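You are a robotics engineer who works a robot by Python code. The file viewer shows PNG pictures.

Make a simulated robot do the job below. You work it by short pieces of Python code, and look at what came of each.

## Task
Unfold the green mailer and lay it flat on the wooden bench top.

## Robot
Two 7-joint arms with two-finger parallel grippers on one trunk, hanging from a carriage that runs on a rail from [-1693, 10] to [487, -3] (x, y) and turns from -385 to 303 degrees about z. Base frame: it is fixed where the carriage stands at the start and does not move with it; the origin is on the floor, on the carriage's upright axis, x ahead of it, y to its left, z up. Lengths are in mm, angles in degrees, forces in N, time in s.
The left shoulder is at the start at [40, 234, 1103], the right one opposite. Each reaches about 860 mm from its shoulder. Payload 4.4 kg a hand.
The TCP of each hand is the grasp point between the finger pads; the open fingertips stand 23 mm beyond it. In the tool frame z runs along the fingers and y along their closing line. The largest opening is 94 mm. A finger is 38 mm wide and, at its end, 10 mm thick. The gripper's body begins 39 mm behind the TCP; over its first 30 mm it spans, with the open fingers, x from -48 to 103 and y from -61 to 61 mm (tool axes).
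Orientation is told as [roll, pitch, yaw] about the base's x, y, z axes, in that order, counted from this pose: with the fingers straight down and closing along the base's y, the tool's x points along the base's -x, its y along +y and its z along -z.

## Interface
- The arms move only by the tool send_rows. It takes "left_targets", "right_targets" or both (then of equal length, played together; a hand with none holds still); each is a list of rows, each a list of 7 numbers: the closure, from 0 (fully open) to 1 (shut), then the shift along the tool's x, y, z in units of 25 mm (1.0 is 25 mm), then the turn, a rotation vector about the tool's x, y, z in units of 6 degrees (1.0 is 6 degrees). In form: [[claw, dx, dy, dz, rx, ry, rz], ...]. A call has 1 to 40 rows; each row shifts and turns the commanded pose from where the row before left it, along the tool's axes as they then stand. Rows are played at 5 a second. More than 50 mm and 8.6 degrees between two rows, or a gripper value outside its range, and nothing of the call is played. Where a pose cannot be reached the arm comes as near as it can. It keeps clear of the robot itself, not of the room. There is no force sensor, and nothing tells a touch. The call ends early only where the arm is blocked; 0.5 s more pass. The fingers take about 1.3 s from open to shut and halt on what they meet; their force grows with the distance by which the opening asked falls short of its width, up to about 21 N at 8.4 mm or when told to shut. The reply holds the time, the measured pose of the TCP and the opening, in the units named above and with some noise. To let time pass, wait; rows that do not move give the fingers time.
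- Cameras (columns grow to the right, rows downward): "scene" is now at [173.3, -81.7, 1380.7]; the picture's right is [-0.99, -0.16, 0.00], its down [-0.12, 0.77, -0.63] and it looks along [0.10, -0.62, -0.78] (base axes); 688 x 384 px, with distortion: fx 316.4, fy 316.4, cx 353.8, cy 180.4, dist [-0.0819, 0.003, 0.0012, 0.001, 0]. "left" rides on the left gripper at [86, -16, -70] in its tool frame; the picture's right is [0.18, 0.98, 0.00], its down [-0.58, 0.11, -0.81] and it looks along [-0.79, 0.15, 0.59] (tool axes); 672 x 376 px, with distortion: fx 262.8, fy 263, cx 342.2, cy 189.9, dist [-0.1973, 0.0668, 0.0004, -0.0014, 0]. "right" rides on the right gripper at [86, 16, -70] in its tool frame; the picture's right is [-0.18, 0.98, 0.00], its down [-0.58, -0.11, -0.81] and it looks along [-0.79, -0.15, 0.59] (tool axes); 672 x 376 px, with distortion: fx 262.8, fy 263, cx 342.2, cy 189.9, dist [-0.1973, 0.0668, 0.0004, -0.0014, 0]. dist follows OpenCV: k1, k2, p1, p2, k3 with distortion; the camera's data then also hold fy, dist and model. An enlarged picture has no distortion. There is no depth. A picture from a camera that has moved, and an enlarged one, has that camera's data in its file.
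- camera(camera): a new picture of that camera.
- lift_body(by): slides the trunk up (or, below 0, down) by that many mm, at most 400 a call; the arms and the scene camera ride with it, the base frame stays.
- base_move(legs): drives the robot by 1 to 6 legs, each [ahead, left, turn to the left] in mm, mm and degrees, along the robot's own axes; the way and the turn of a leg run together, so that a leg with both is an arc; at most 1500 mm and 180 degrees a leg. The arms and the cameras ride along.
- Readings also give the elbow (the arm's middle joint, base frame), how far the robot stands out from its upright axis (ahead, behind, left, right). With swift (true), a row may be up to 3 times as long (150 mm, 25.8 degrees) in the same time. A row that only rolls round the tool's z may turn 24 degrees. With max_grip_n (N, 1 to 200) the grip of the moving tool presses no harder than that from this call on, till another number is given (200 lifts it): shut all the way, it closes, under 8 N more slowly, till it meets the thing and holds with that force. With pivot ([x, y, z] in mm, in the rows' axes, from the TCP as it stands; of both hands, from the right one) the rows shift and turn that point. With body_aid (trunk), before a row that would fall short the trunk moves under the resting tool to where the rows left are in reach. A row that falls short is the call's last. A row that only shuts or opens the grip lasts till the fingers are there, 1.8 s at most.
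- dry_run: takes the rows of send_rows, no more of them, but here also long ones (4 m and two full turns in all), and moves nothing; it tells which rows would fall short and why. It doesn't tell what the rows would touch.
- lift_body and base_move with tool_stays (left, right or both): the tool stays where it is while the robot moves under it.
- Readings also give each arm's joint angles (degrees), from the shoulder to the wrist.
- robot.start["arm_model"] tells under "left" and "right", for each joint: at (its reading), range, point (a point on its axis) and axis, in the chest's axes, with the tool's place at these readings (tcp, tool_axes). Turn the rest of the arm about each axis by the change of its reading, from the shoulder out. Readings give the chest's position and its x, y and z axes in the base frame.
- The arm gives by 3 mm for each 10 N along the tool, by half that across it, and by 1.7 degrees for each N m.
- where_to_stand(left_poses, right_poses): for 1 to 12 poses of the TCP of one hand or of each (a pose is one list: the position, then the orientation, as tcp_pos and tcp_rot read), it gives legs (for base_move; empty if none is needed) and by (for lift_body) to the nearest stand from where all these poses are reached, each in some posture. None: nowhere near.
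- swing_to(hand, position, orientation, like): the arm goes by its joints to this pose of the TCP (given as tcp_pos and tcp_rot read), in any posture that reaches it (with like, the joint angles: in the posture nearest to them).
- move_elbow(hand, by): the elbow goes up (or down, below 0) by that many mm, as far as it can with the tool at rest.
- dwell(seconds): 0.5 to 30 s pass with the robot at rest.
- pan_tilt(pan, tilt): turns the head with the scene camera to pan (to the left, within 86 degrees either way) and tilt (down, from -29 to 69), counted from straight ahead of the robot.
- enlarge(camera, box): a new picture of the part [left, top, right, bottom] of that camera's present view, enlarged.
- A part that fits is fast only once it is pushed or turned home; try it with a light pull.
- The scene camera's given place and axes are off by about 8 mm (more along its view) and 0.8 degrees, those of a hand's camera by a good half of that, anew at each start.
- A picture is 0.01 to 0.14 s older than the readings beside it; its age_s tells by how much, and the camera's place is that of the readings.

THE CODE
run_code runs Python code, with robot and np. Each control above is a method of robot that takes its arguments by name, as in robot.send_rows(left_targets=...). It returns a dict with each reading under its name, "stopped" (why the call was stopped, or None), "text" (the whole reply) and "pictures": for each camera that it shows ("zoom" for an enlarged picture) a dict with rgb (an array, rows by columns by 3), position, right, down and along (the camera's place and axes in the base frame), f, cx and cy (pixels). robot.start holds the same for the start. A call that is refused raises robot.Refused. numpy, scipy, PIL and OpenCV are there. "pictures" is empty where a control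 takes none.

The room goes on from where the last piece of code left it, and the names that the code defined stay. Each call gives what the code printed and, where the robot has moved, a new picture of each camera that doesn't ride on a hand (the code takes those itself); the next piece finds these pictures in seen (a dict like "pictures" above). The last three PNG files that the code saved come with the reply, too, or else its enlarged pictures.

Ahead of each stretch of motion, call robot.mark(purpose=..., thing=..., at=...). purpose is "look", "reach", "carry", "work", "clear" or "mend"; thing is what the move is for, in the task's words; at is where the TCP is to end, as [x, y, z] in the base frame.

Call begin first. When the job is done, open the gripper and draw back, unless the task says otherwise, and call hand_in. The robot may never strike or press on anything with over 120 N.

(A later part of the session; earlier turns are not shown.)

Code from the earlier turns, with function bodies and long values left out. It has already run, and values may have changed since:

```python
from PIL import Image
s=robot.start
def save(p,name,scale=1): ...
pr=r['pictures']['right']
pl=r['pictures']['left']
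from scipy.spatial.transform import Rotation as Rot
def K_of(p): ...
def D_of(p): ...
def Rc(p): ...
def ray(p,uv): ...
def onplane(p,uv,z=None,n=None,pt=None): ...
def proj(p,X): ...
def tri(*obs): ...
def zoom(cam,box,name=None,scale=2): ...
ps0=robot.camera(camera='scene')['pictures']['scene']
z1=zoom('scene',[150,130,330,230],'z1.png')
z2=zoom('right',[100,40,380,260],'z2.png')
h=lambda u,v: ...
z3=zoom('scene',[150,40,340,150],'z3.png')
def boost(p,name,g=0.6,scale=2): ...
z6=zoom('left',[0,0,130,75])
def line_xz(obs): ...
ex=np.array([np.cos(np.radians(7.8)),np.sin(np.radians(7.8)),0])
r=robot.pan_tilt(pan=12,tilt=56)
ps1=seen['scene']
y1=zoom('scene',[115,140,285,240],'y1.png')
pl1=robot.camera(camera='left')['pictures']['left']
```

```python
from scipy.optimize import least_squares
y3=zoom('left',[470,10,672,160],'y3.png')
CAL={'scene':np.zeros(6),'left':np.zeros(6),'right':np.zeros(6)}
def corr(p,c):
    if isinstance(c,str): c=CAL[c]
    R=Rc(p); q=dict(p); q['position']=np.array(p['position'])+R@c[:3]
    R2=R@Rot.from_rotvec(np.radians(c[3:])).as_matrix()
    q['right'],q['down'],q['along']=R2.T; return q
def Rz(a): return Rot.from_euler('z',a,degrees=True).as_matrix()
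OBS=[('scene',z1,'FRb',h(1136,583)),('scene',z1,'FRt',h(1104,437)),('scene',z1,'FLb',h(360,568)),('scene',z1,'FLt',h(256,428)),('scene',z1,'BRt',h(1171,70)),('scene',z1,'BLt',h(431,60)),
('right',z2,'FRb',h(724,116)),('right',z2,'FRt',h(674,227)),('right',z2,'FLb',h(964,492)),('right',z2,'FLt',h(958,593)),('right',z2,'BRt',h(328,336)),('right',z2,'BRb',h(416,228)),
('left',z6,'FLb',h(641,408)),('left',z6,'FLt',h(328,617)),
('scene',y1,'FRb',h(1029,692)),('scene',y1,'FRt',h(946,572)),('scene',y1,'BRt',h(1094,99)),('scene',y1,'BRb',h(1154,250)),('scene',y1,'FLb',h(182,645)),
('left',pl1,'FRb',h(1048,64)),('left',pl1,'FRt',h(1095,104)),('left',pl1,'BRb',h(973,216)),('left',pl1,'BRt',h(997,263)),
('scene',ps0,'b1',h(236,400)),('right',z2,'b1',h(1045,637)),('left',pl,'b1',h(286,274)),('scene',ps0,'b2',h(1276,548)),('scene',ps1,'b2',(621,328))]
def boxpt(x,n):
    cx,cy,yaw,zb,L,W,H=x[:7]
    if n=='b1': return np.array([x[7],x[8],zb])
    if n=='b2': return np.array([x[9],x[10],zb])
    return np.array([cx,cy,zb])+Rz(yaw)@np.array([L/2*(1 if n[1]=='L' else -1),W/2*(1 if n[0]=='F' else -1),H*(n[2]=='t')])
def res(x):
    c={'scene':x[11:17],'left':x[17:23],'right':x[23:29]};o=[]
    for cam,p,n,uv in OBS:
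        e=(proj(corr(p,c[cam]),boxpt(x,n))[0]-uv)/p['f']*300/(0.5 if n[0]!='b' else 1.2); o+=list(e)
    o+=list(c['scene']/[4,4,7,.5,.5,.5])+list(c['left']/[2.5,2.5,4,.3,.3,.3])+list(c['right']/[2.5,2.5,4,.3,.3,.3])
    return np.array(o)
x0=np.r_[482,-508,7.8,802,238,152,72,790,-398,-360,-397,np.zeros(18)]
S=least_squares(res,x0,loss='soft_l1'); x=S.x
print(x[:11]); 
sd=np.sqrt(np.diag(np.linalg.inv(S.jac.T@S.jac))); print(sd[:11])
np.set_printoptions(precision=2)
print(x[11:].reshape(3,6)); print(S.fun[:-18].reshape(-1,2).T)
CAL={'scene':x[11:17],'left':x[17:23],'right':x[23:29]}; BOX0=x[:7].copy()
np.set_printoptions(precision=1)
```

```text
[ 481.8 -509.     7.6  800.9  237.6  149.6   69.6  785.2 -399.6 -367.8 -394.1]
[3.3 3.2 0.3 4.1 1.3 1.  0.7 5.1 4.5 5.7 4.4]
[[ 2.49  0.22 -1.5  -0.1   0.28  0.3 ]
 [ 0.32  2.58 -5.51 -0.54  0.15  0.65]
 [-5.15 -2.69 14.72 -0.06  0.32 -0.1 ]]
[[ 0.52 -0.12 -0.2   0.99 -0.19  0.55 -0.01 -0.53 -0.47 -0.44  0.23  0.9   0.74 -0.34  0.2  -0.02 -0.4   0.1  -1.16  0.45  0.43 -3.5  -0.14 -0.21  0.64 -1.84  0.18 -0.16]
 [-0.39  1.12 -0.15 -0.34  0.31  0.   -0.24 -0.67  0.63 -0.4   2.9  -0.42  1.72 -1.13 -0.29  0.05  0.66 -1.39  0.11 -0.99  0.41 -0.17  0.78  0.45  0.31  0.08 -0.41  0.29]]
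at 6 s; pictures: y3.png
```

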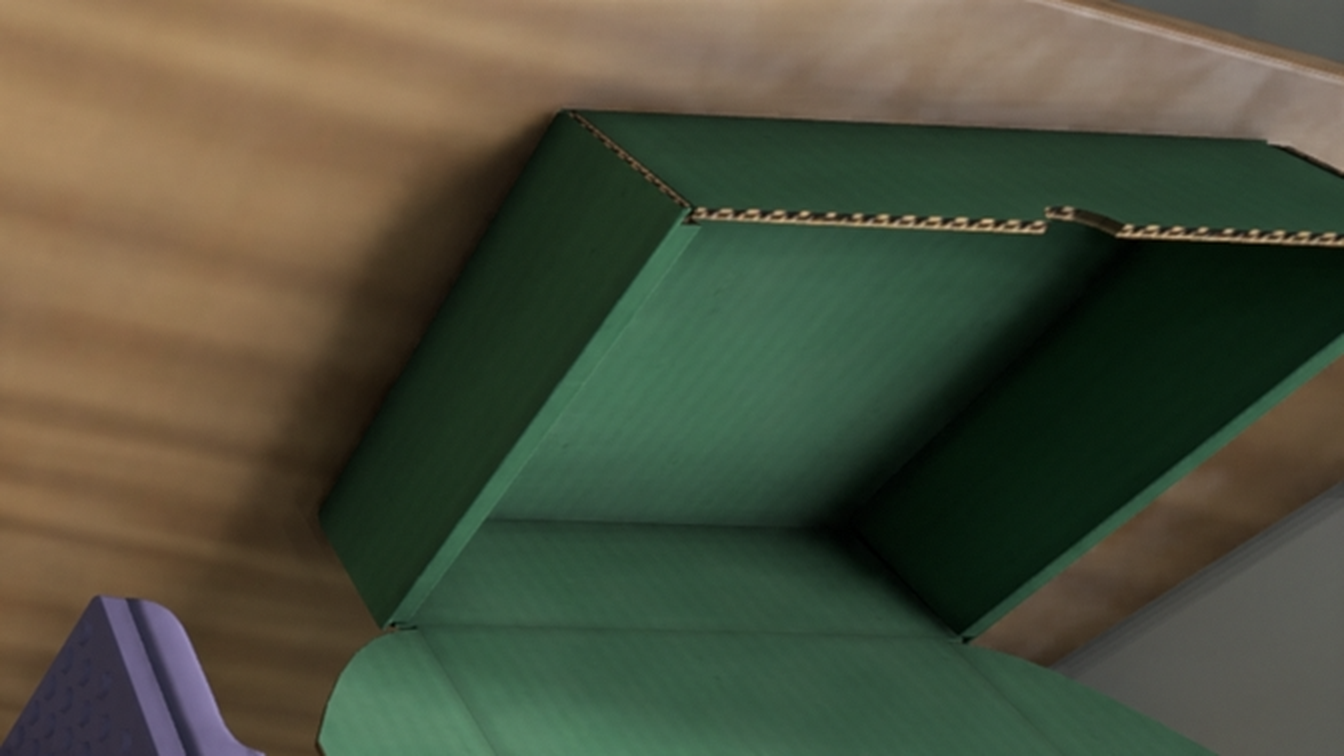

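```python
R0=np.diag([-1.,1,-1])
def Rof(rpy): return Rot.from_euler('xyz',rpy,degrees=True).as_matrix()@R0
def rpy_of(R): return Rot.from_matrix(R@R0).as_euler('xyz',degrees=True)
def pose(r,hand): return np.array(r[hand+'_tcp_pos'],float),Rof(r[hand+'_tcp_rot'])
last=r
g1=zoom('scene',[320,0,560,215],'g1.png')
g0=zoom('scene',[190,45,370,245]) 
from PIL import ImageDraw
def draw(p,polys,name,scale=2,gamma=1,cols=None):
    a=((p['rgb']/255.)**gamma*255).astype('uint8')
    im=Image.fromarray(a); im=im.resize((im.width*scale,im.height*scale),Image.LANCZOS); d=ImageDraw.Draw(im)
    for i,P in enumerate(polys):
        P=np.array(P,float)
        if len(P)>1: P=np.concatenate([np.linspace(P[j],P[j+1],8) for j in range(len(P)-1)])
        uv=proj(p,P)*scale+(scale-1)/2
        c=cols[i] if cols else ['red','yellow','cyan','magenta','white','orange'][i%6]
        if len(P)>1: d.line([tuple(q) for q in uv],fill=c,width=1)
        else: d.ellipse([uv[0,0]-3,uv[0,1]-3,uv[0,0]+3,uv[0,1]+3],outline=c)
    im.save(name)
def boxedges(lo,hi):
    (a,b,c),(d,e,f)=lo,hi
    return np.array([[a,b,c],[d,b,c],[d,e,c],[a,e,c],[a,b,c],[a,b,f],[d,b,f],[d,b,c],[d,b,f],[d,e,f],[d,e,c],[d,e,f],[a,e,f],[a,e,c],[a,e,f],[a,b,f]],float)
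P,R=pose(last,'left')
parts=[((-19,47,-25),(19,57,23)),((-19,-57,-25),(19,-47,23)),((-28,-53,-62),(28,53,-39))]
draw(corr(g1,'scene'),[boxedges(*q)@R.T+P for q in parts],'g1.png')
draw(pl1,[boxedges(*q)@R.T+P for q in parts[:2]],'g2.png')
P,R=pose(s,'right')
draw(pr,[boxedges(*q)@R.T+P for q in parts[:2]],'g3.png')
```

```text
at 6 s; pictures: g1.png, g2.png, g3.png
```

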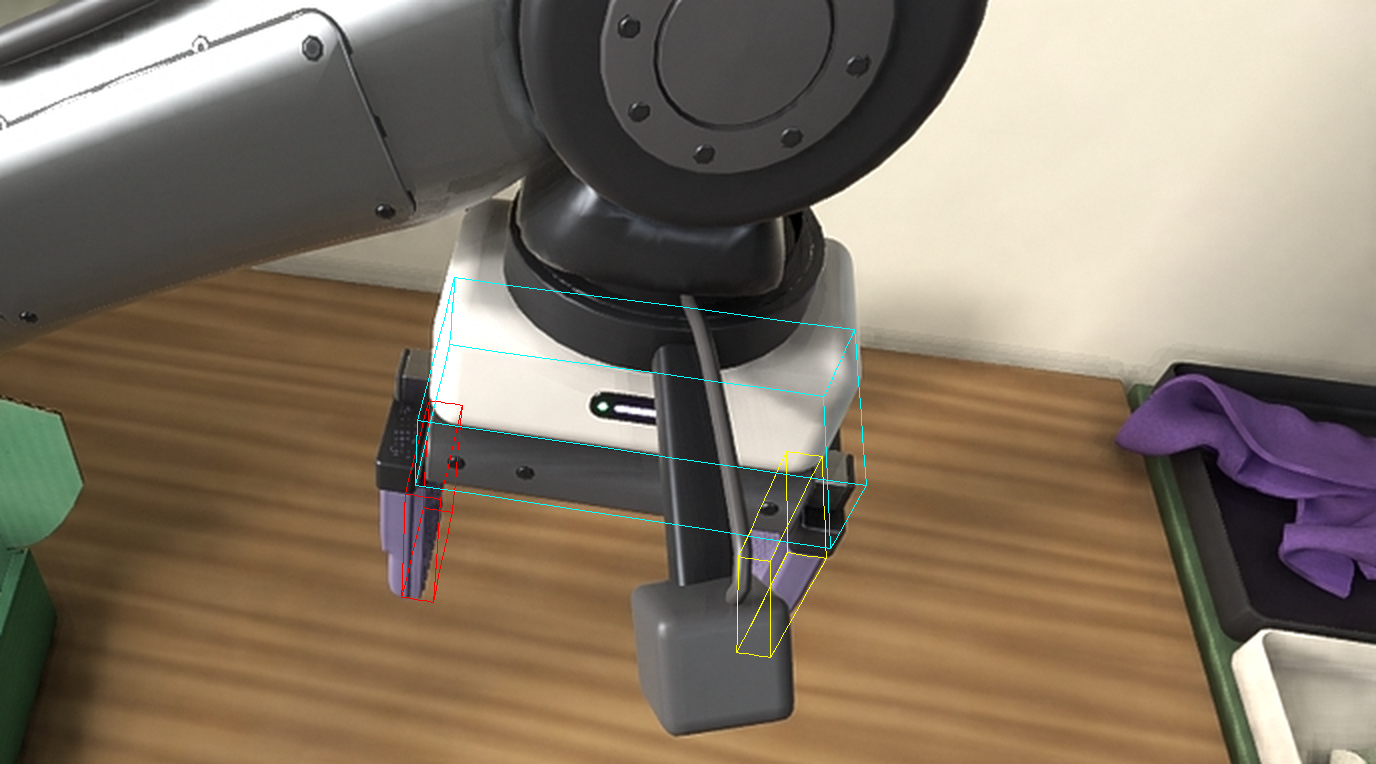

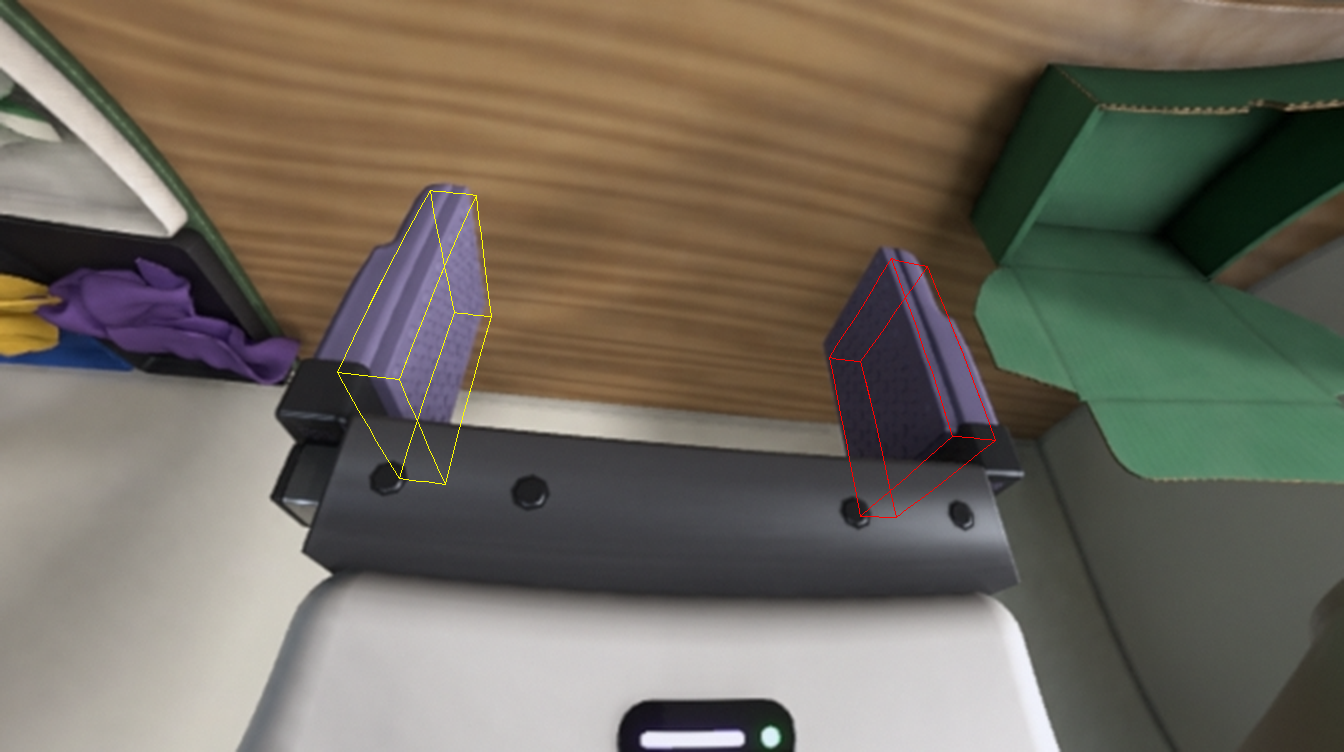

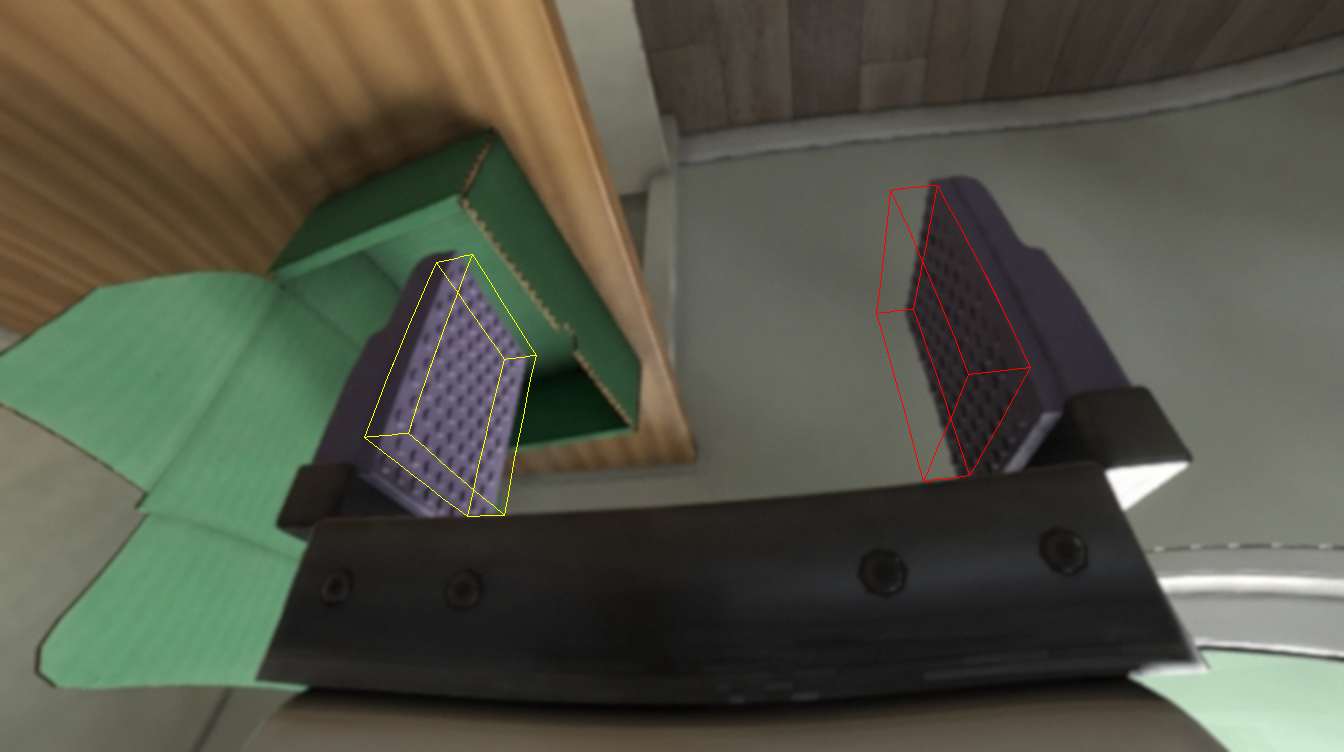

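```python
PL1=pose(last,'left'); PR0=pose(s,'right'); PL0=pose(s,'left')
GO=[]
def addg(cam,p,T,d):
    for n,uv in d.items(): GO.append((cam,p,T,n,h(*uv)))
addg('left',pl1,PL1,{'tn-':(468,187),'tf-':(485,302),'rn-':(385,378),'tn+':(882,248),'tf+':(824,346),'rn+':(948,432),'so-':(388,477),'si-':(530,492),'si+':(856,512),'so+':(961,514),'hb-':(352,415),'hb+':(983,465),'ht-':(303,551),'ht+':(1018,581)})
addg('right',pr,PR0,{'tn-':(458,252),'tf-':(527,358),'rn-':(372,472),'tn+':(931,181),'tf+':(906,314),'rn+':(1046,412),'so-':(335,585),'si-':(463,589),'si+':(883,572),'so+':(1063,550),'hb-':(316,521),'hb+':(1097,462),'ht-':(257,680),'ht+':(1203,670)})
addg('scene',g1,PL1,{'so+':(456,463),'si+':(525,472),'so-':(769,509),'tn+':(419,598)})
addg('scene',z1,PR0,{'so+':(1046,503),'si+':(1077,419),'so-':(1145,235)})
def gpt(g,n):
    sg=1 if n[2]=='+' else -1; k=n[:2]
    v={'tn':(g[0],47,g[1]),'tf':(-g[0],47,g[1]),'rn':(g[0],47,g[2]),'so':(g[3],g[4],g[6]),'si':(g[3],g[5],g[6]),'hb':(g[7],g[8],g[9]),'ht':(g[7],g[8],g[10])}[k]
    return np.array([v[0],sg*v[1],v[2]])
g00=np.array([18.5,22.5,-24,28,40,22,-47,27,48,-39,-58.])
def res2(x):
    c={'scene':x[11:17],'left':x[17:23],'right':x[23:29]};o=[];g=x[29:40]
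    for cam,p,n,uv in OBS:
        o+=list((proj(corr(p,c[cam]),boxpt(x,n))[0]-uv)/p['f']*300/(0.5 if n[0]!='b' else 1.2))
    for cam,p,T,n,uv in GO:
        o+=list((proj(corr(p,c[cam]),T[0]+T[1]@gpt(g,n))[0]-uv)/p['f']*300/(0.7 if n[0]=='s' and cam!='scene' else 1.2))
    o+=list(c['scene']/[4,4,8,.5,.5,.5])+list(c['left']/[3,3,7,.4,.4,.4])+list(c['right']/[3,3,7,.4,.4,.4])
    o+=list((g-g00)/[.7,.7,10,10,10,10,10,10,10,2,10])
    return np.array(o)
S=least_squares(res2,np.r_[x[:29],g00],loss='soft_l1'); x=S.x
sd=np.sqrt(np.diag(np.linalg.inv(S.jac.T@S.jac)))
print(x[:11]);print(sd[:11]);print(np.round(x[11:29].reshape(3,6),2).tolist());print(x[29:]);print(S.fun[:-29].reshape(-1,2).T)
CAL={'scene':x[11:17],'left':x[17:23],'right':x[23:29]}; BOX0=x[:7].copy(); XBA=x.copy()
```

```text
[ 484.2 -510.1    7.7  797.3  240.5  151.2   70.3  789.1 -398.6 -369.3 -396.3]
[1.3 1.2 0.2 1.4 0.9 0.9 0.8 3.8 3.1 4.1 3.1]
[[8.54, 1.01, -1.89, -0.09, -0.18, 0.27], [1.61, 3.22, -0.69, -0.21, 0.17, 0.47], [-2.25, -1.45, 13.81, 0.23, 0.15, -0.31]]
[ 18.2  22.5 -28.2  26.3  38.4  21.1 -47.5  25.8  45.6 -39.1 -57.5]
[[ 0.3 -0.8 -0.7  0.  -0.3  0.2 -0.4 -1.7 -0.7 -1.1  1.8  2.8  1.3 -1.4  0.5 -0.1 -0.1  0.8 -0.3  0.9  1.7 -3.7 -0.1  0.2  0.7 -1.8  0.4 -0.4 -0.2 -0.4  0.2 -1.1 -0.6 -1.7 -0.1 -0.1  0.2  0.5  1.3
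  -0.6  0.3 -0.  -0.4 -0.1 -0.3 -0.4 -0.2 -0.7  0.8 -0.2 -0.4  0.2  0.8  0.  -0.7  1.1  0.6  0.2 -0.5  0.9 -0.6 -0.7  2. ]
 [ 0.   1.4  0.4  0.2  0.2  0.3 -0.3 -2.3  1.1 -0.5  0.9 -0.9  2.1 -1.1 -0.7 -0.4  0.  -2.  -0.3 -1.5 -0.3  1.7  3.   0.8  0.5  0.4 -0.3  0.2 -0.2  1.1  0.3 -0.7 -1.2 -0.3  0.  -0.4 -0.3  0.2 -0.5
   0.5  0.6  0.5 -0.4  0.7  0.3  0.1  0.6  0.1  1.   0.3 -0.4 -0.1  0.   0.6 -0.7 -0.9  0.1  0.3  0.  -0.2  0.3  0.5 -7. ]]
at 6 s; pictures: none, as the robot has not moved
```

```python
from scipy.spatial.transform import Slerp
from scipy.ndimage import gaussian_filter1d
A=lambda *a: np.array(a,float)
def unit(v): v=np.array(v,float); return v/np.linalg.norm(v)
def Rzy(z,y):
    z=unit(z); y=np.array(y,float); y=unit(y-z*(y@z)); return np.array([np.cross(y,z),y,z]).T
def Rax(ax,deg): return Rot.from_rotvec(unit(ax)*np.radians(deg)).as_matrix()
def cl(w): return float(np.clip(1-w/94.,0,1))
CMD={hn:[*pose(last,hn),0.0] for hn in('left','right')}
def dense(start,wps,step=40.,astep=7.5,blend=15.):
    """wps: (P,R,claw[,step]); returns finely sampled poses with a 'row cost' parameter"""
    Ps=[start[0]];Qs=[Rot.from_matrix(start[1]).as_quat()];Cs=[start[2]];T=[0.]
    prev=start
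    for w in wps:
        st=w[3] if len(w)>3 else step
        d=np.linalg.norm(w[0]-prev[0]); a=np.degrees(Rot.from_matrix(prev[1].T@w[1]).magnitude())
        cost=max(d/st,a/(astep*min(1,st/25+.2)),abs(w[2]-prev[2])*6,1e-3)
        n=max(2,int(max(d,a*3,cost*4)))
        t=np.linspace(0,1,n+1)[1:]
        q=Slerp([0,1],Rot.from_matrix([prev[1],w[1]]))(t).as_quat()
        for i,tt in enumerate(t):
            Ps.append(prev[0]+(w[0]-prev[0])*tt); qq=q[i] if q[i]@Qs[-1]>0 else -q[i]; Qs.append(qq); Cs.append(prev[2]+(w[2]-prev[2])*tt); T.append(T[-1]+cost/n)
        prev=w
    X=np.c_[np.array(Ps),np.array(Qs)]
    if blend>0 and len(wps)>1:
        m=min(int(4*blend),len(X)-1)
        Xp=np.r_[2*X[0]-X[m:0:-1],X,2*X[-1]-X[-2:-m-2:-1]]
        X=gaussian_filter1d(Xp,blend,axis=0,mode='nearest')[m:-m]; X[-1]=np.r_[Ps[-1],Qs[-1]]; X[0]=np.r_[Ps[0],Qs[0]]
    return X,np.array(Cs),np.array(T)
def sample(D,n,ease=True):
    X,C,T=D
    v=np.ones(n)
    if ease and n>=4: v[0]=v[-1]=0.5
    tt=np.cumsum(v)/v.sum()*T[-1]
    out=[]
    for t in tt:
        xx=np.array([np.interp(t,T,X[:,k]) for k in range(7)])
        out.append((xx[:3],Rot.from_quat(xx[3:]).as_matrix(),float(np.clip(np.interp(t,T,C),0,1))))
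    return out
def torows(start,poses):
    rows=[];P,R=start[0],start[1]
    for p,Rn,c in poses:
        rows.append([float(c),*map(float,R.T@(p-P)/25),*map(float,np.degrees(Rot.from_matrix(R.T@Rn).as_rotvec())/6)]);P,R=p,Rn
    return rows
def plan(left=None,right=None,step=40.,blend=12.,n=None):
    D={hn:dense(CMD[hn],w,step,blend=blend) for hn,w in(('left',left),('right',right)) if w}
    N=n or int(np.ceil(max(d[2][-1] for d in D.values())))
    if not n and N>=3: N+=1
    return {hn:sample(d,max(N,1)) for hn,d in D.items()}
def status(r):
    for hn in('left','right'):
        P,R=pose(r,hn)
        print(hn,P,'rpy',np.array(r[hn+'_tcp_rot']),'open',r[hn+'_opening'],'err',P-CMD[hn][0],'%.1f deg'%np.degrees(Rot.from_matrix(CMD[hn][1].T@R).magnitude()),'elbow',r[hn+'_elbow'],'q',r[hn+'_joint angles'])
    print('t',r['time'],'stopped',r['stopped'],'chest',r['chest position'])
    extra=[l for l in r['text'].split('\n') if l.split(':')[0] not in r]
    if extra: print(extra)
def dry(pl_):
    r=robot.dry_run(**{hn+'_targets':torows(CMD[hn],ps) for hn,ps in pl_.items()}); print('DRY',len(list(pl_.values())[0]),'rows:',r['text']); return r
def play(pl_,**kw):
    global last
    N=len(list(pl_.values())[0])
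    for i in range(0,N,40):
        r=robot.send_rows(**{hn+'_targets':torows(CMD[hn],ps[i:i+40]) for hn,ps in pl_.items()},**kw)
        for hn,ps in pl_.items(): CMD[hn]=list(ps[i:i+40][-1])
        last=r
        if r['stopped']: break
    status(r); return r
def cam(c,name=None,scale=2):
    p=corr(robot.camera(camera=c)['pictures'][c],c)
    if name: save(p,name,scale)
    return p
def zc(c,box,name=None,g=1.0):
    p=corr(robot.enlarge(camera=c,box=[int(b) for b in box])['pictures']['zoom'],c)
    if name: boost(p,name,g)
    return p
ZB=798.;BL,BW,BH=240.,151.,70.
BC=A(484.2,-510.1,ZB);BY=7.7
def B(u,v,z): return BC+Rz(BY)@A(u,v,z)
def Bd(u,v,z): return Rz(BY)@A(u,v,z)
t=np.radians(15)
Rg=Rzy(Bd(0,-np.sin(t),-np.cos(t)),Bd(1,0,0))
Pg=B(114.5,0,BH-8); Ppre=Pg-Rg[:,2]*55
pl_=plan(left=[(A(480,-440,1020),Rg,cl(50)),(Ppre+A(-8,8,35),Rg,cl(46)),(Ppre,Rg,cl(46),25)],step=45,blend=20)
print(Pg,Ppre,rpy_of(Rg)); dry(pl_)
```

```text
[ 597.7 -494.8  860. ] [ 595.8 -480.7  913.1] [ -0.  -15.  -82.3]
DRY 16 rows: every row is in reach
at 6 s; pictures: scene
```

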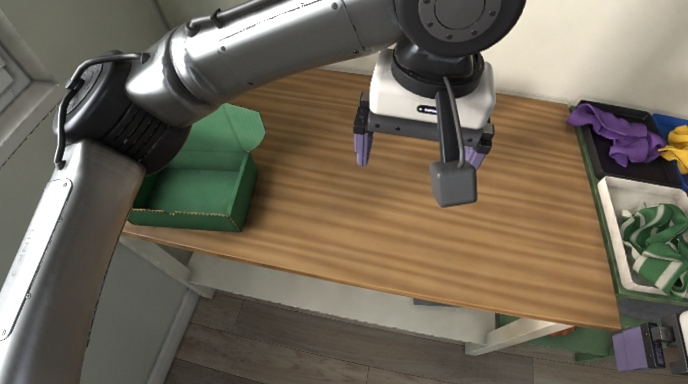

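```python
robot.mark(purpose='reach',thing='green mailer, left side wall',at=Pg.tolist())
play(pl_)
pl2=cam('left'); 
def boxwire():
    a,b=BL/2,BW/2
    return [[B(a,b,0),B(-a,b,0),B(-a,-b,0),B(a,-b,0),B(a,b,0)],[B(a,b,BH),B(-a,b,BH),B(-a,-b,BH),B(a,-b,BH),B(a,b,BH)],[B(a-11,b,BH),B(a-11,-b,BH),B(a-11,-b,3),B(a-11,b,3)],[B(-a+11,b,BH),B(-a+11,-b,BH),B(-a+11,-b,3),B(-a+11,b,3)]]
draw(pl2,boxwire(),'left.png',gamma=0.7)
w1=zc('left',[150,0,520,210],'w1.png',0.6)
```

```text
left [ 596.6 -478.8  912.3] rpy [  0.1 -15.  -82.4] open 45.7 err [ 0.8  1.9 -0.8] 0.1 deg elbow [675.9, -122.1, 1093.9] q [81.3, 83.1, -85.9, 103.0, 80.5, -72.7, 29.7]
right [-252.6 -307.5 1030.3] rpy [  0.    0.1 -90.6] open 94.0 err [ 0.  -0.2  0. ] 0.0 deg elbow [-506.5, -165.2, 1046.3] q [56.2, 70.5, -30.8, 140.6, -75.5, 115.3, -112.3]
t 10.5 stopped None chest [75.0, -1.5, 1101.8]
at 10 s; pictures: scene, left.png, w1.png
```

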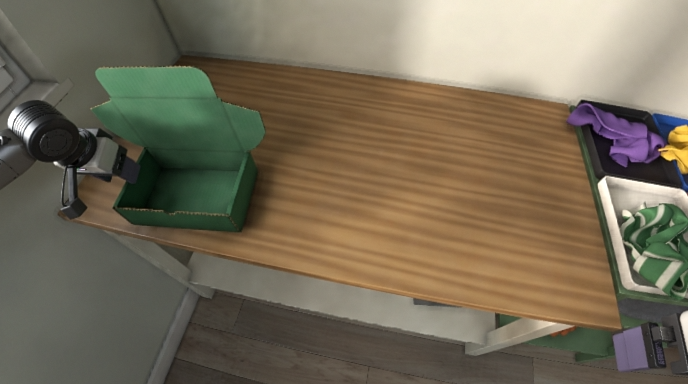

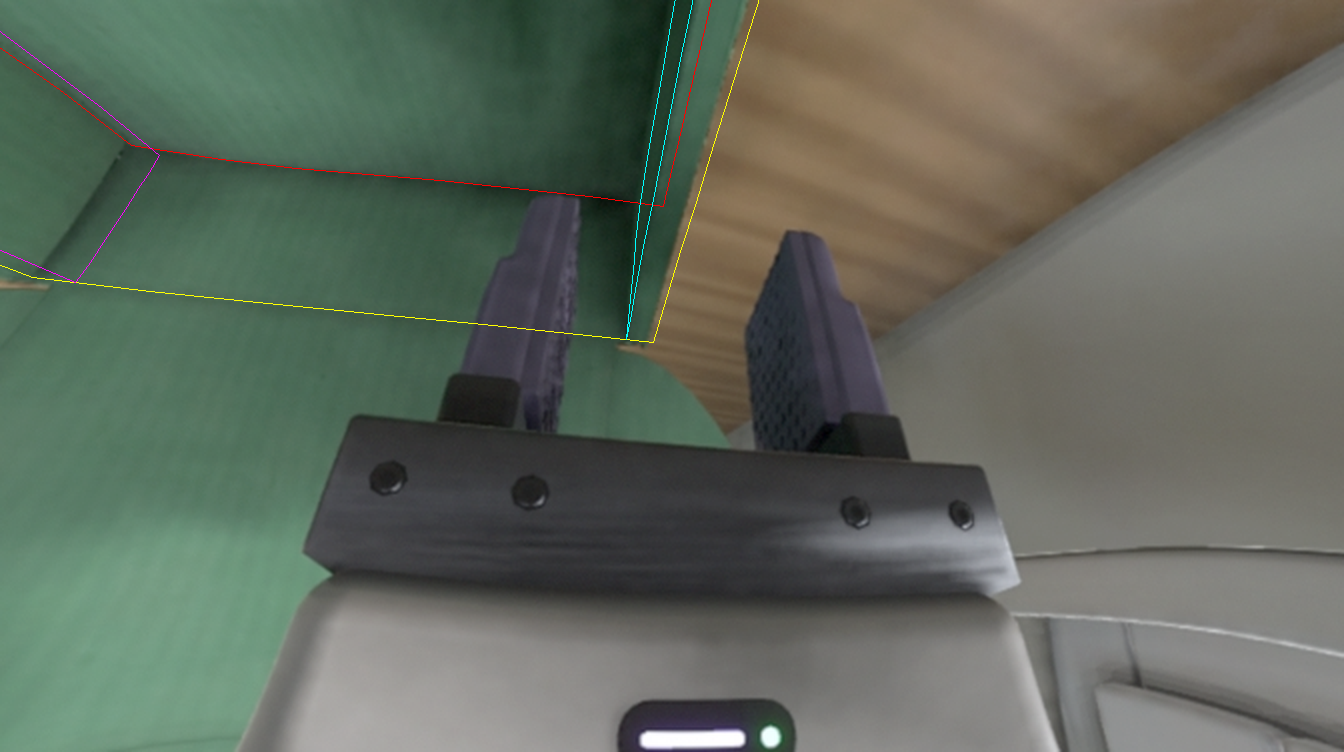

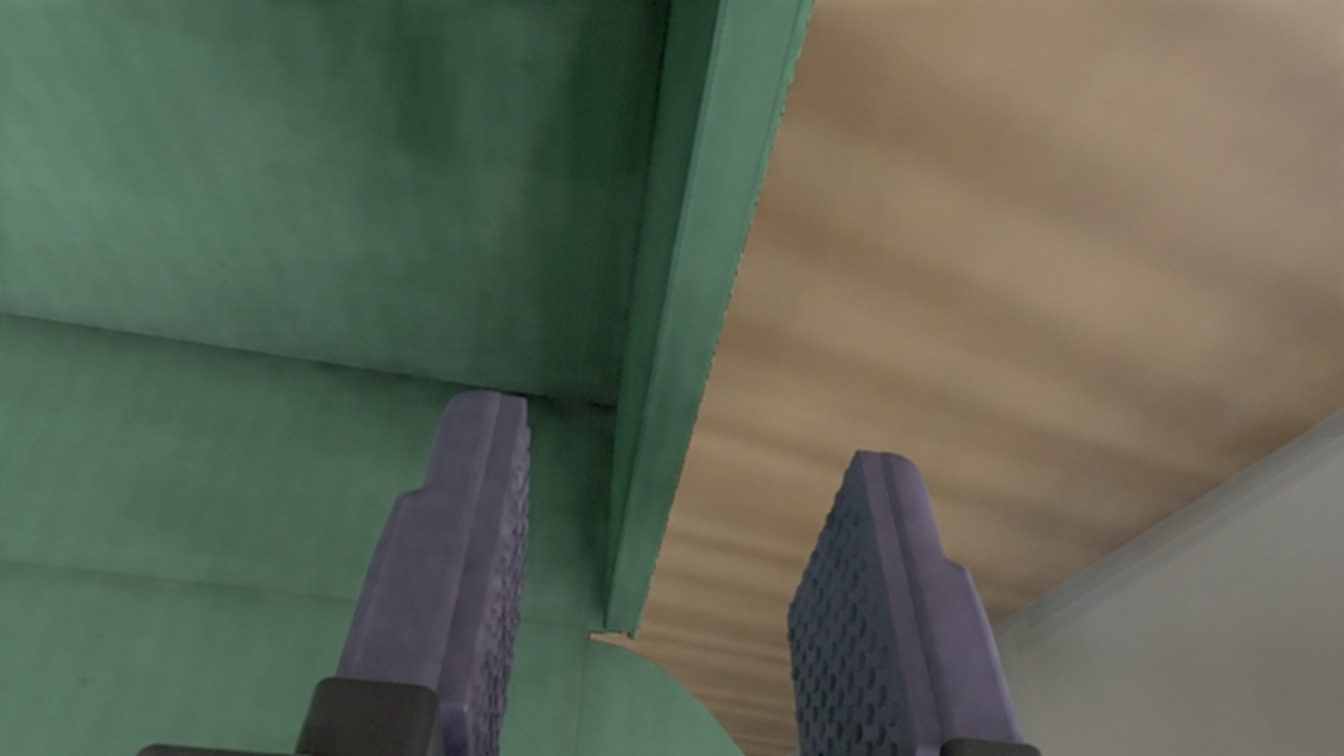

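```python
ps2=corr(seen['scene'],'scene')
w2=zc('scene',[80,55,290,240],'w2.png',0.8)
draw(w2,boxwire(),'w2.png',gamma=0.8)
w3=zc('left',[0,0,180,190],'w3.png',0.7)
```

```text
at 10 s; pictures: w2.png, w3.png
```

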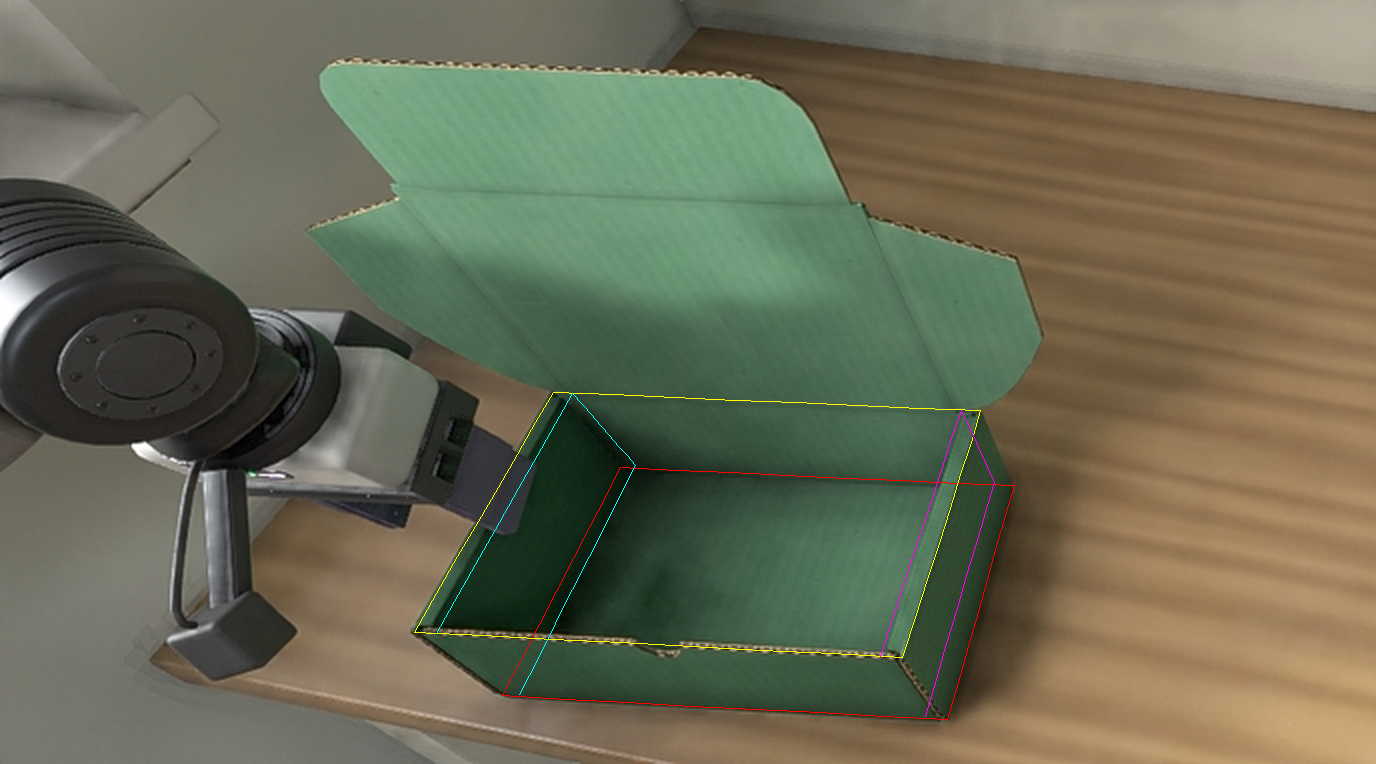

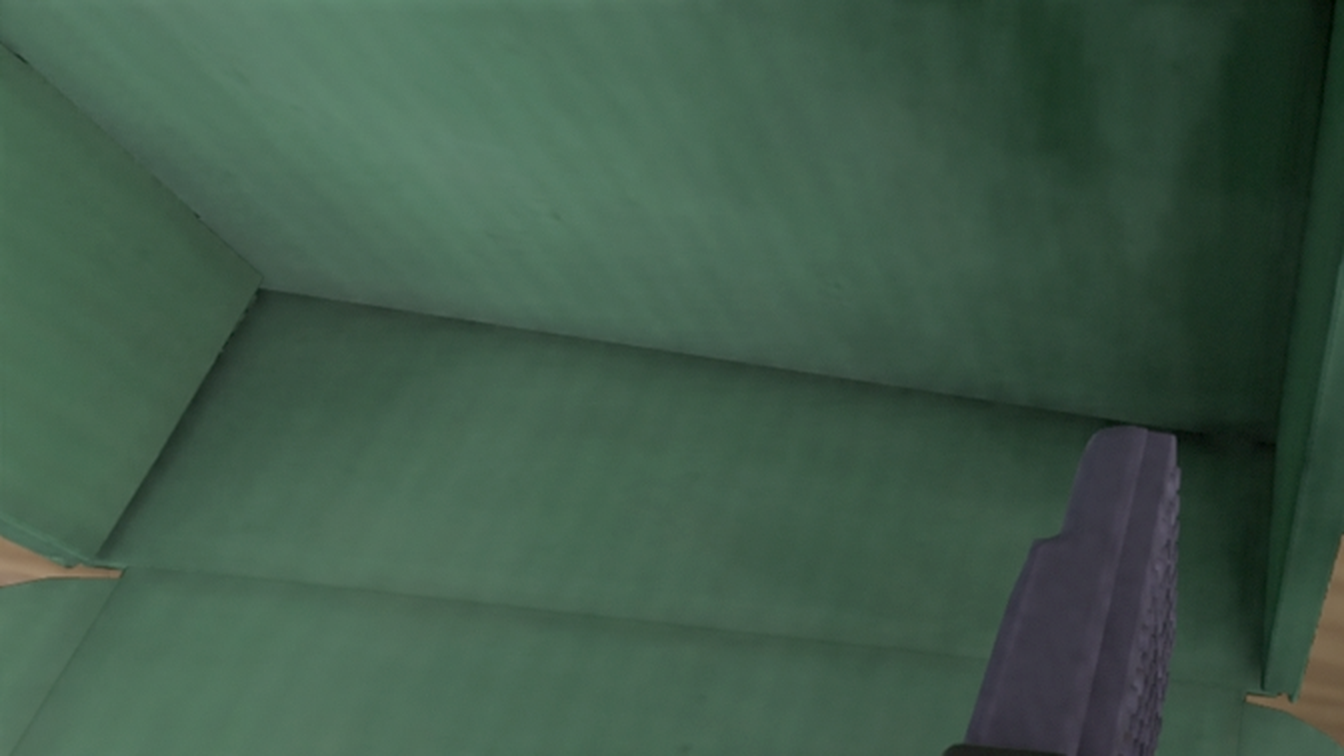

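```python
draw(w3,boxwire(),'w3.png',gamma=0.7)
print({k:v for k,v in w3.items() if k!='rgb'})
def toB(X): return Rz(-BY)@(np.array(X)-BC)
for n,a,b in [('lidcrease L',h(393,184),(z3,h(305,330))),('flap L tip',h(308,232),(z3,h(154,406))),('lidcrease R',h(862,204),(z2,h(88,738))),('flapR tip',h(1018,258),(pl1,h(997,368)))]:
    X,e=tri((w2,a),(corr(b[0],'scene' if b[0] is z3 else 'right' if b[0] is z2 else 'left'),b[1])); print(n,toB(X),e)
print('top',toB(onplane(w2,h(550,66),n=Bd(0,1,0),pt=B(0,-72,0))),toB(onplane(w2,h(550,66),n=Bd(0,1,0),pt=B(0,-60,0))))
for uv in [(182,54),(400,77),(570,104),(620,327),(300,272),(60,215)]: print(uv,onplane(ps2,uv,ZB))
```

```text
{'position': array([ 569.3, -380.4,  958.9]), 'right': array([ 1. ,  0.3, -0. ]), 'down': array([ 0.1, -0.3,  0.9]), 'along': array([ 0.3, -0.9, -0.4]), 'f': 449.4, 'cx': 681.1, 'cy': 377.3, 'age_s': 0.03}
lidcrease L [107.1 -74.8 215.9] [0.3, 0.3]
flap L tip [166.1 -70.8 189. ] [0.4, 0.4]
lidcrease R [-108.7  -71.8  217.6] [0.9, 0.9]
flapR tip [-172.3  -71.8  189.2] [0.4, 0.4]
top [ -6.9 -72.  283.2] [-17.7 -60.  292. ]
(182, 54) [ 793.2 -991.7  798. ]
(400, 77) [  97.  -990.4  798. ]
(570, 104) [-378.3 -979.3  798. ]
(620, 327) [-367.5 -398.2  798. ]
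(300, 272) [ 215.9 -396.6  798. ]
(60, 215) [ 784.7 -401.2  798. ]
at 10 s; pictures: w3.png
```

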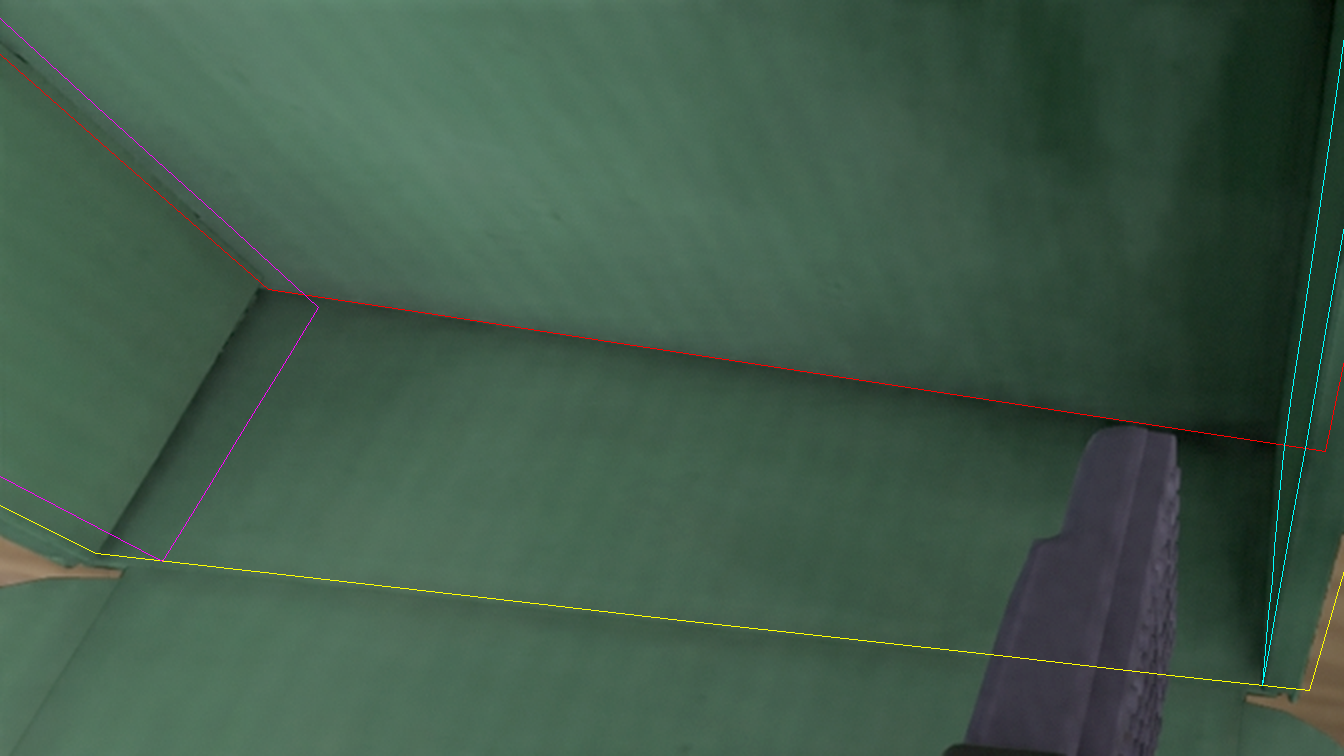

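```python
Pg=B(113.5,0,BH-8)
play(plan(left=[(Pg,Rg,cl(30))],step=22))
play({'left':[(Pg,Rg,1.0)]},max_grip_n=10)
w4=zc('left',[150,0,520,210],'w4.png',0.6)
```

```text
left [ 597.9 -494.2  861.9] rpy [  0.  -15.  -82.4] open 30.3 err [1.2 0.7 1.9] 0.1 deg elbow [670.3, -142.9, 1083.4] q [77.4, 79.8, -89.4, 98.6, 78.4, -65.6, 29.8]
right [-252.5 -307.3 1030.2] rpy [  0.    0.1 -90.6] open 94.0 err [ 0.1  0.  -0.1] 0.0 deg elbow [-509.3, -166.4, 1046.1] q [55.6, 70.7, -30.9, 140.7, -76.1, 114.8, -112.6]
t 11.6 stopped None chest [74.5, 0.2, 1104.9]
left [ 597.7 -494.1  861.7] rpy [  0.  -15.  -82.4] open 9.9 err [1.  0.8 1.7] 0.1 deg elbow [670.3, -142.9, 1083.4] q [77.3, 79.8, -89.4, 98.6, 78.5, -65.5, 29.8]
right [-252.5 -307.3 1030.2] rpy [  0.    0.1 -90.6] open 94.0 err [ 0.1  0.  -0.1] 0.0 deg elbow [-509.3, -166.4, 1046.1] q [55.6, 70.7, -30.9, 140.7, -76.1, 114.8, -112.6]
t 13.1 stopped None chest [74.6, 0.2, 1104.9]
at 13 s; pictures: scene, w4.png
```

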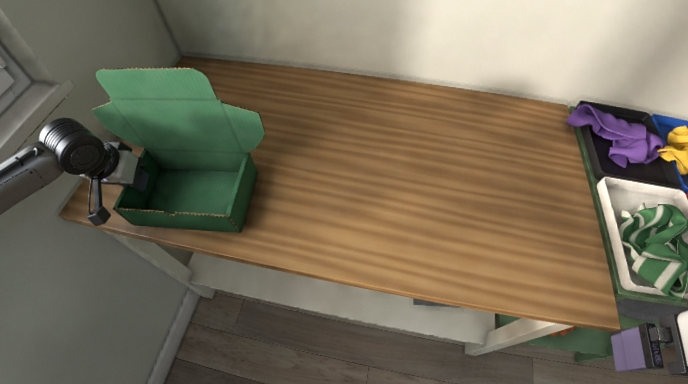

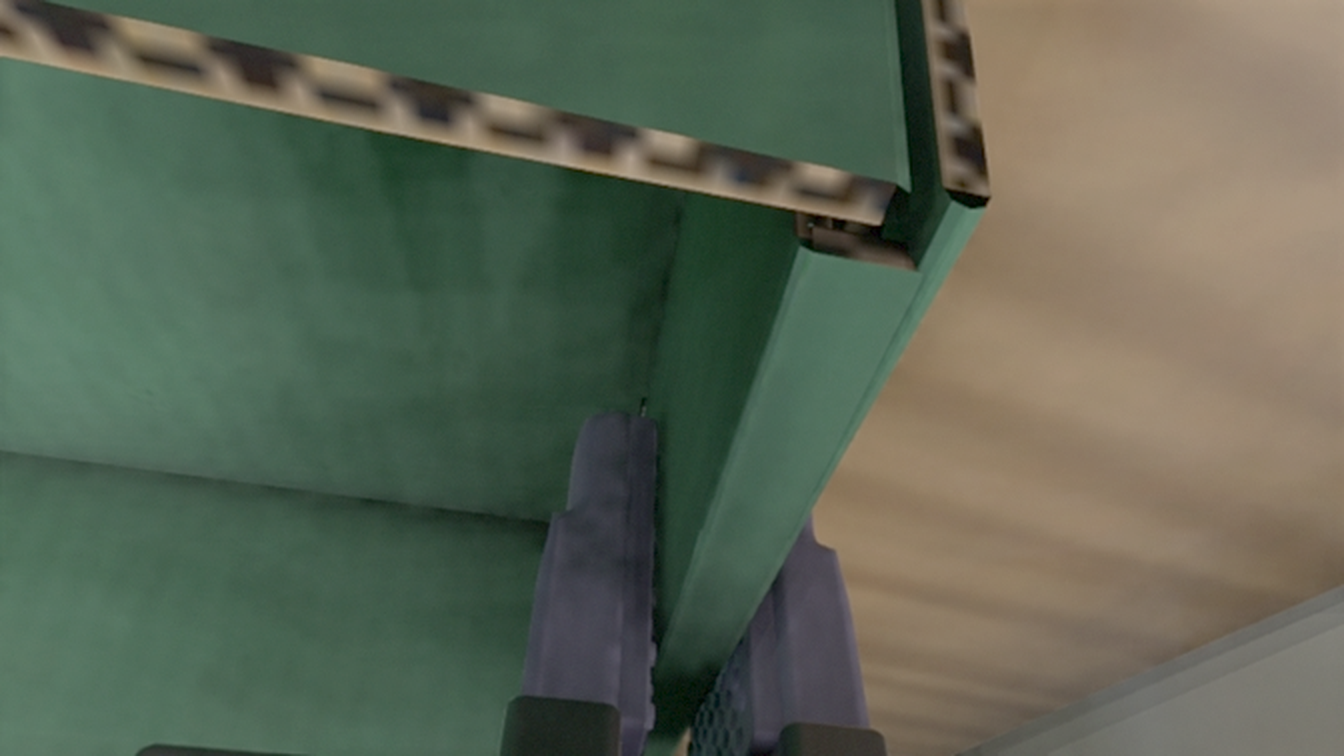

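```python
BC=A(80,-578,ZB);BY=0.
Rg=Rzy(Bd(0,-np.sin(t),-np.cos(t)),Bd(1,0,0)); Pg=B(113.5,0,BH-8)
def Rpress(sg,roll=28):
    a=np.radians(roll); return Rzy(Bd(sg*np.sin(a),0,-np.cos(a)),Bd(1,0,0))
Rp=Rpress(+1)
def tcp_for(point_world,R,pt_tool): return np.array(point_world)-R@np.array(pt_tool,float)
Pp=tcp_for(B(30,22,3),Rp,(0,-8,23)); Ppp=Pp-Rp[:,2]*105
print(Pp,Ppp,rpy_of(Rp))
pl_=plan(left=[(Pg+A(0,0,1),Rg,1.0,28)],right=[(Ppp-Rp[:,2]*50+A(-20,30,0),Rp,1.0),(Ppp,Rp,1.0)])
dry(pl_)
# also test the press pose
tmp={k:list(v) for k,v in pl_.items()}
for k in range(1,6): tmp['left'].append(tmp['left'][-1]); tmp['right'].append((Ppp+Rp[:,2]*23*k,Rp,1.0))
dry(tmp)
```

```text
[ 106.3 -556.   825.1] [  57.  -556.   917.8] [ 28.   0. -90.]
DRY 16 rows: every row is in reach
DRY 21 rows: every row is in reach
at 13 s; pictures: scene
```

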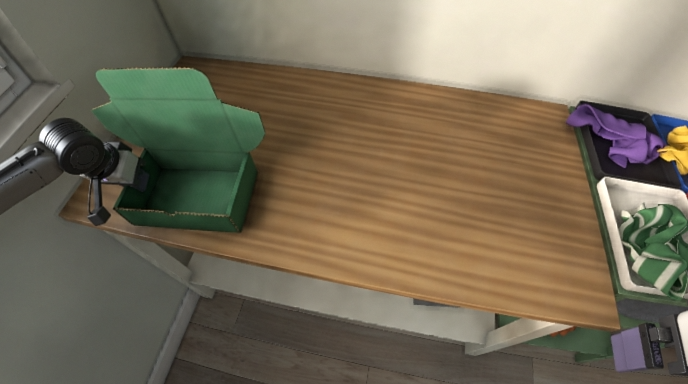

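```python
robot.mark(purpose='carry',thing='green mailer',at=Pg.tolist())
play(pl_)
ps3=cam('scene')
w5=zc('scene',[270,60,530,260]); draw(w5,boxwire(),'w5.png',gamma=0.8)
pr3=cam('right'); draw(pr3,boxwire(),'right.png',gamma=0.7)
pl3=cam('left'); draw(pl3,boxwire(),'left.png',gamma=0.7)
```

```text
left [ 193.8 -577.4  861.6] rpy [  0.3 -15.  -90.1] open 9.6 err [0.3 0.6 0.6] 0.3 deg elbow [479.0, -378.1, 1056.3] q [83.0, 31.9, -93.5, 96.9, 69.1, -78.0, 68.4]
right [  55.9 -555.2  918.6] rpy [ 27.7  -0.4 -90. ] open 0.1 err [-1.1  0.8  0.8] 0.5 deg elbow [-276.1, -373.6, 977.7] q [67.7, 22.0, -63.7, 90.8, -98.1, 82.2, -118.8]
t 17.4 stopped None chest [74.0, 0.6, 1103.3]
at 17 s; pictures: scene, w5.png, right.png, left.png
```

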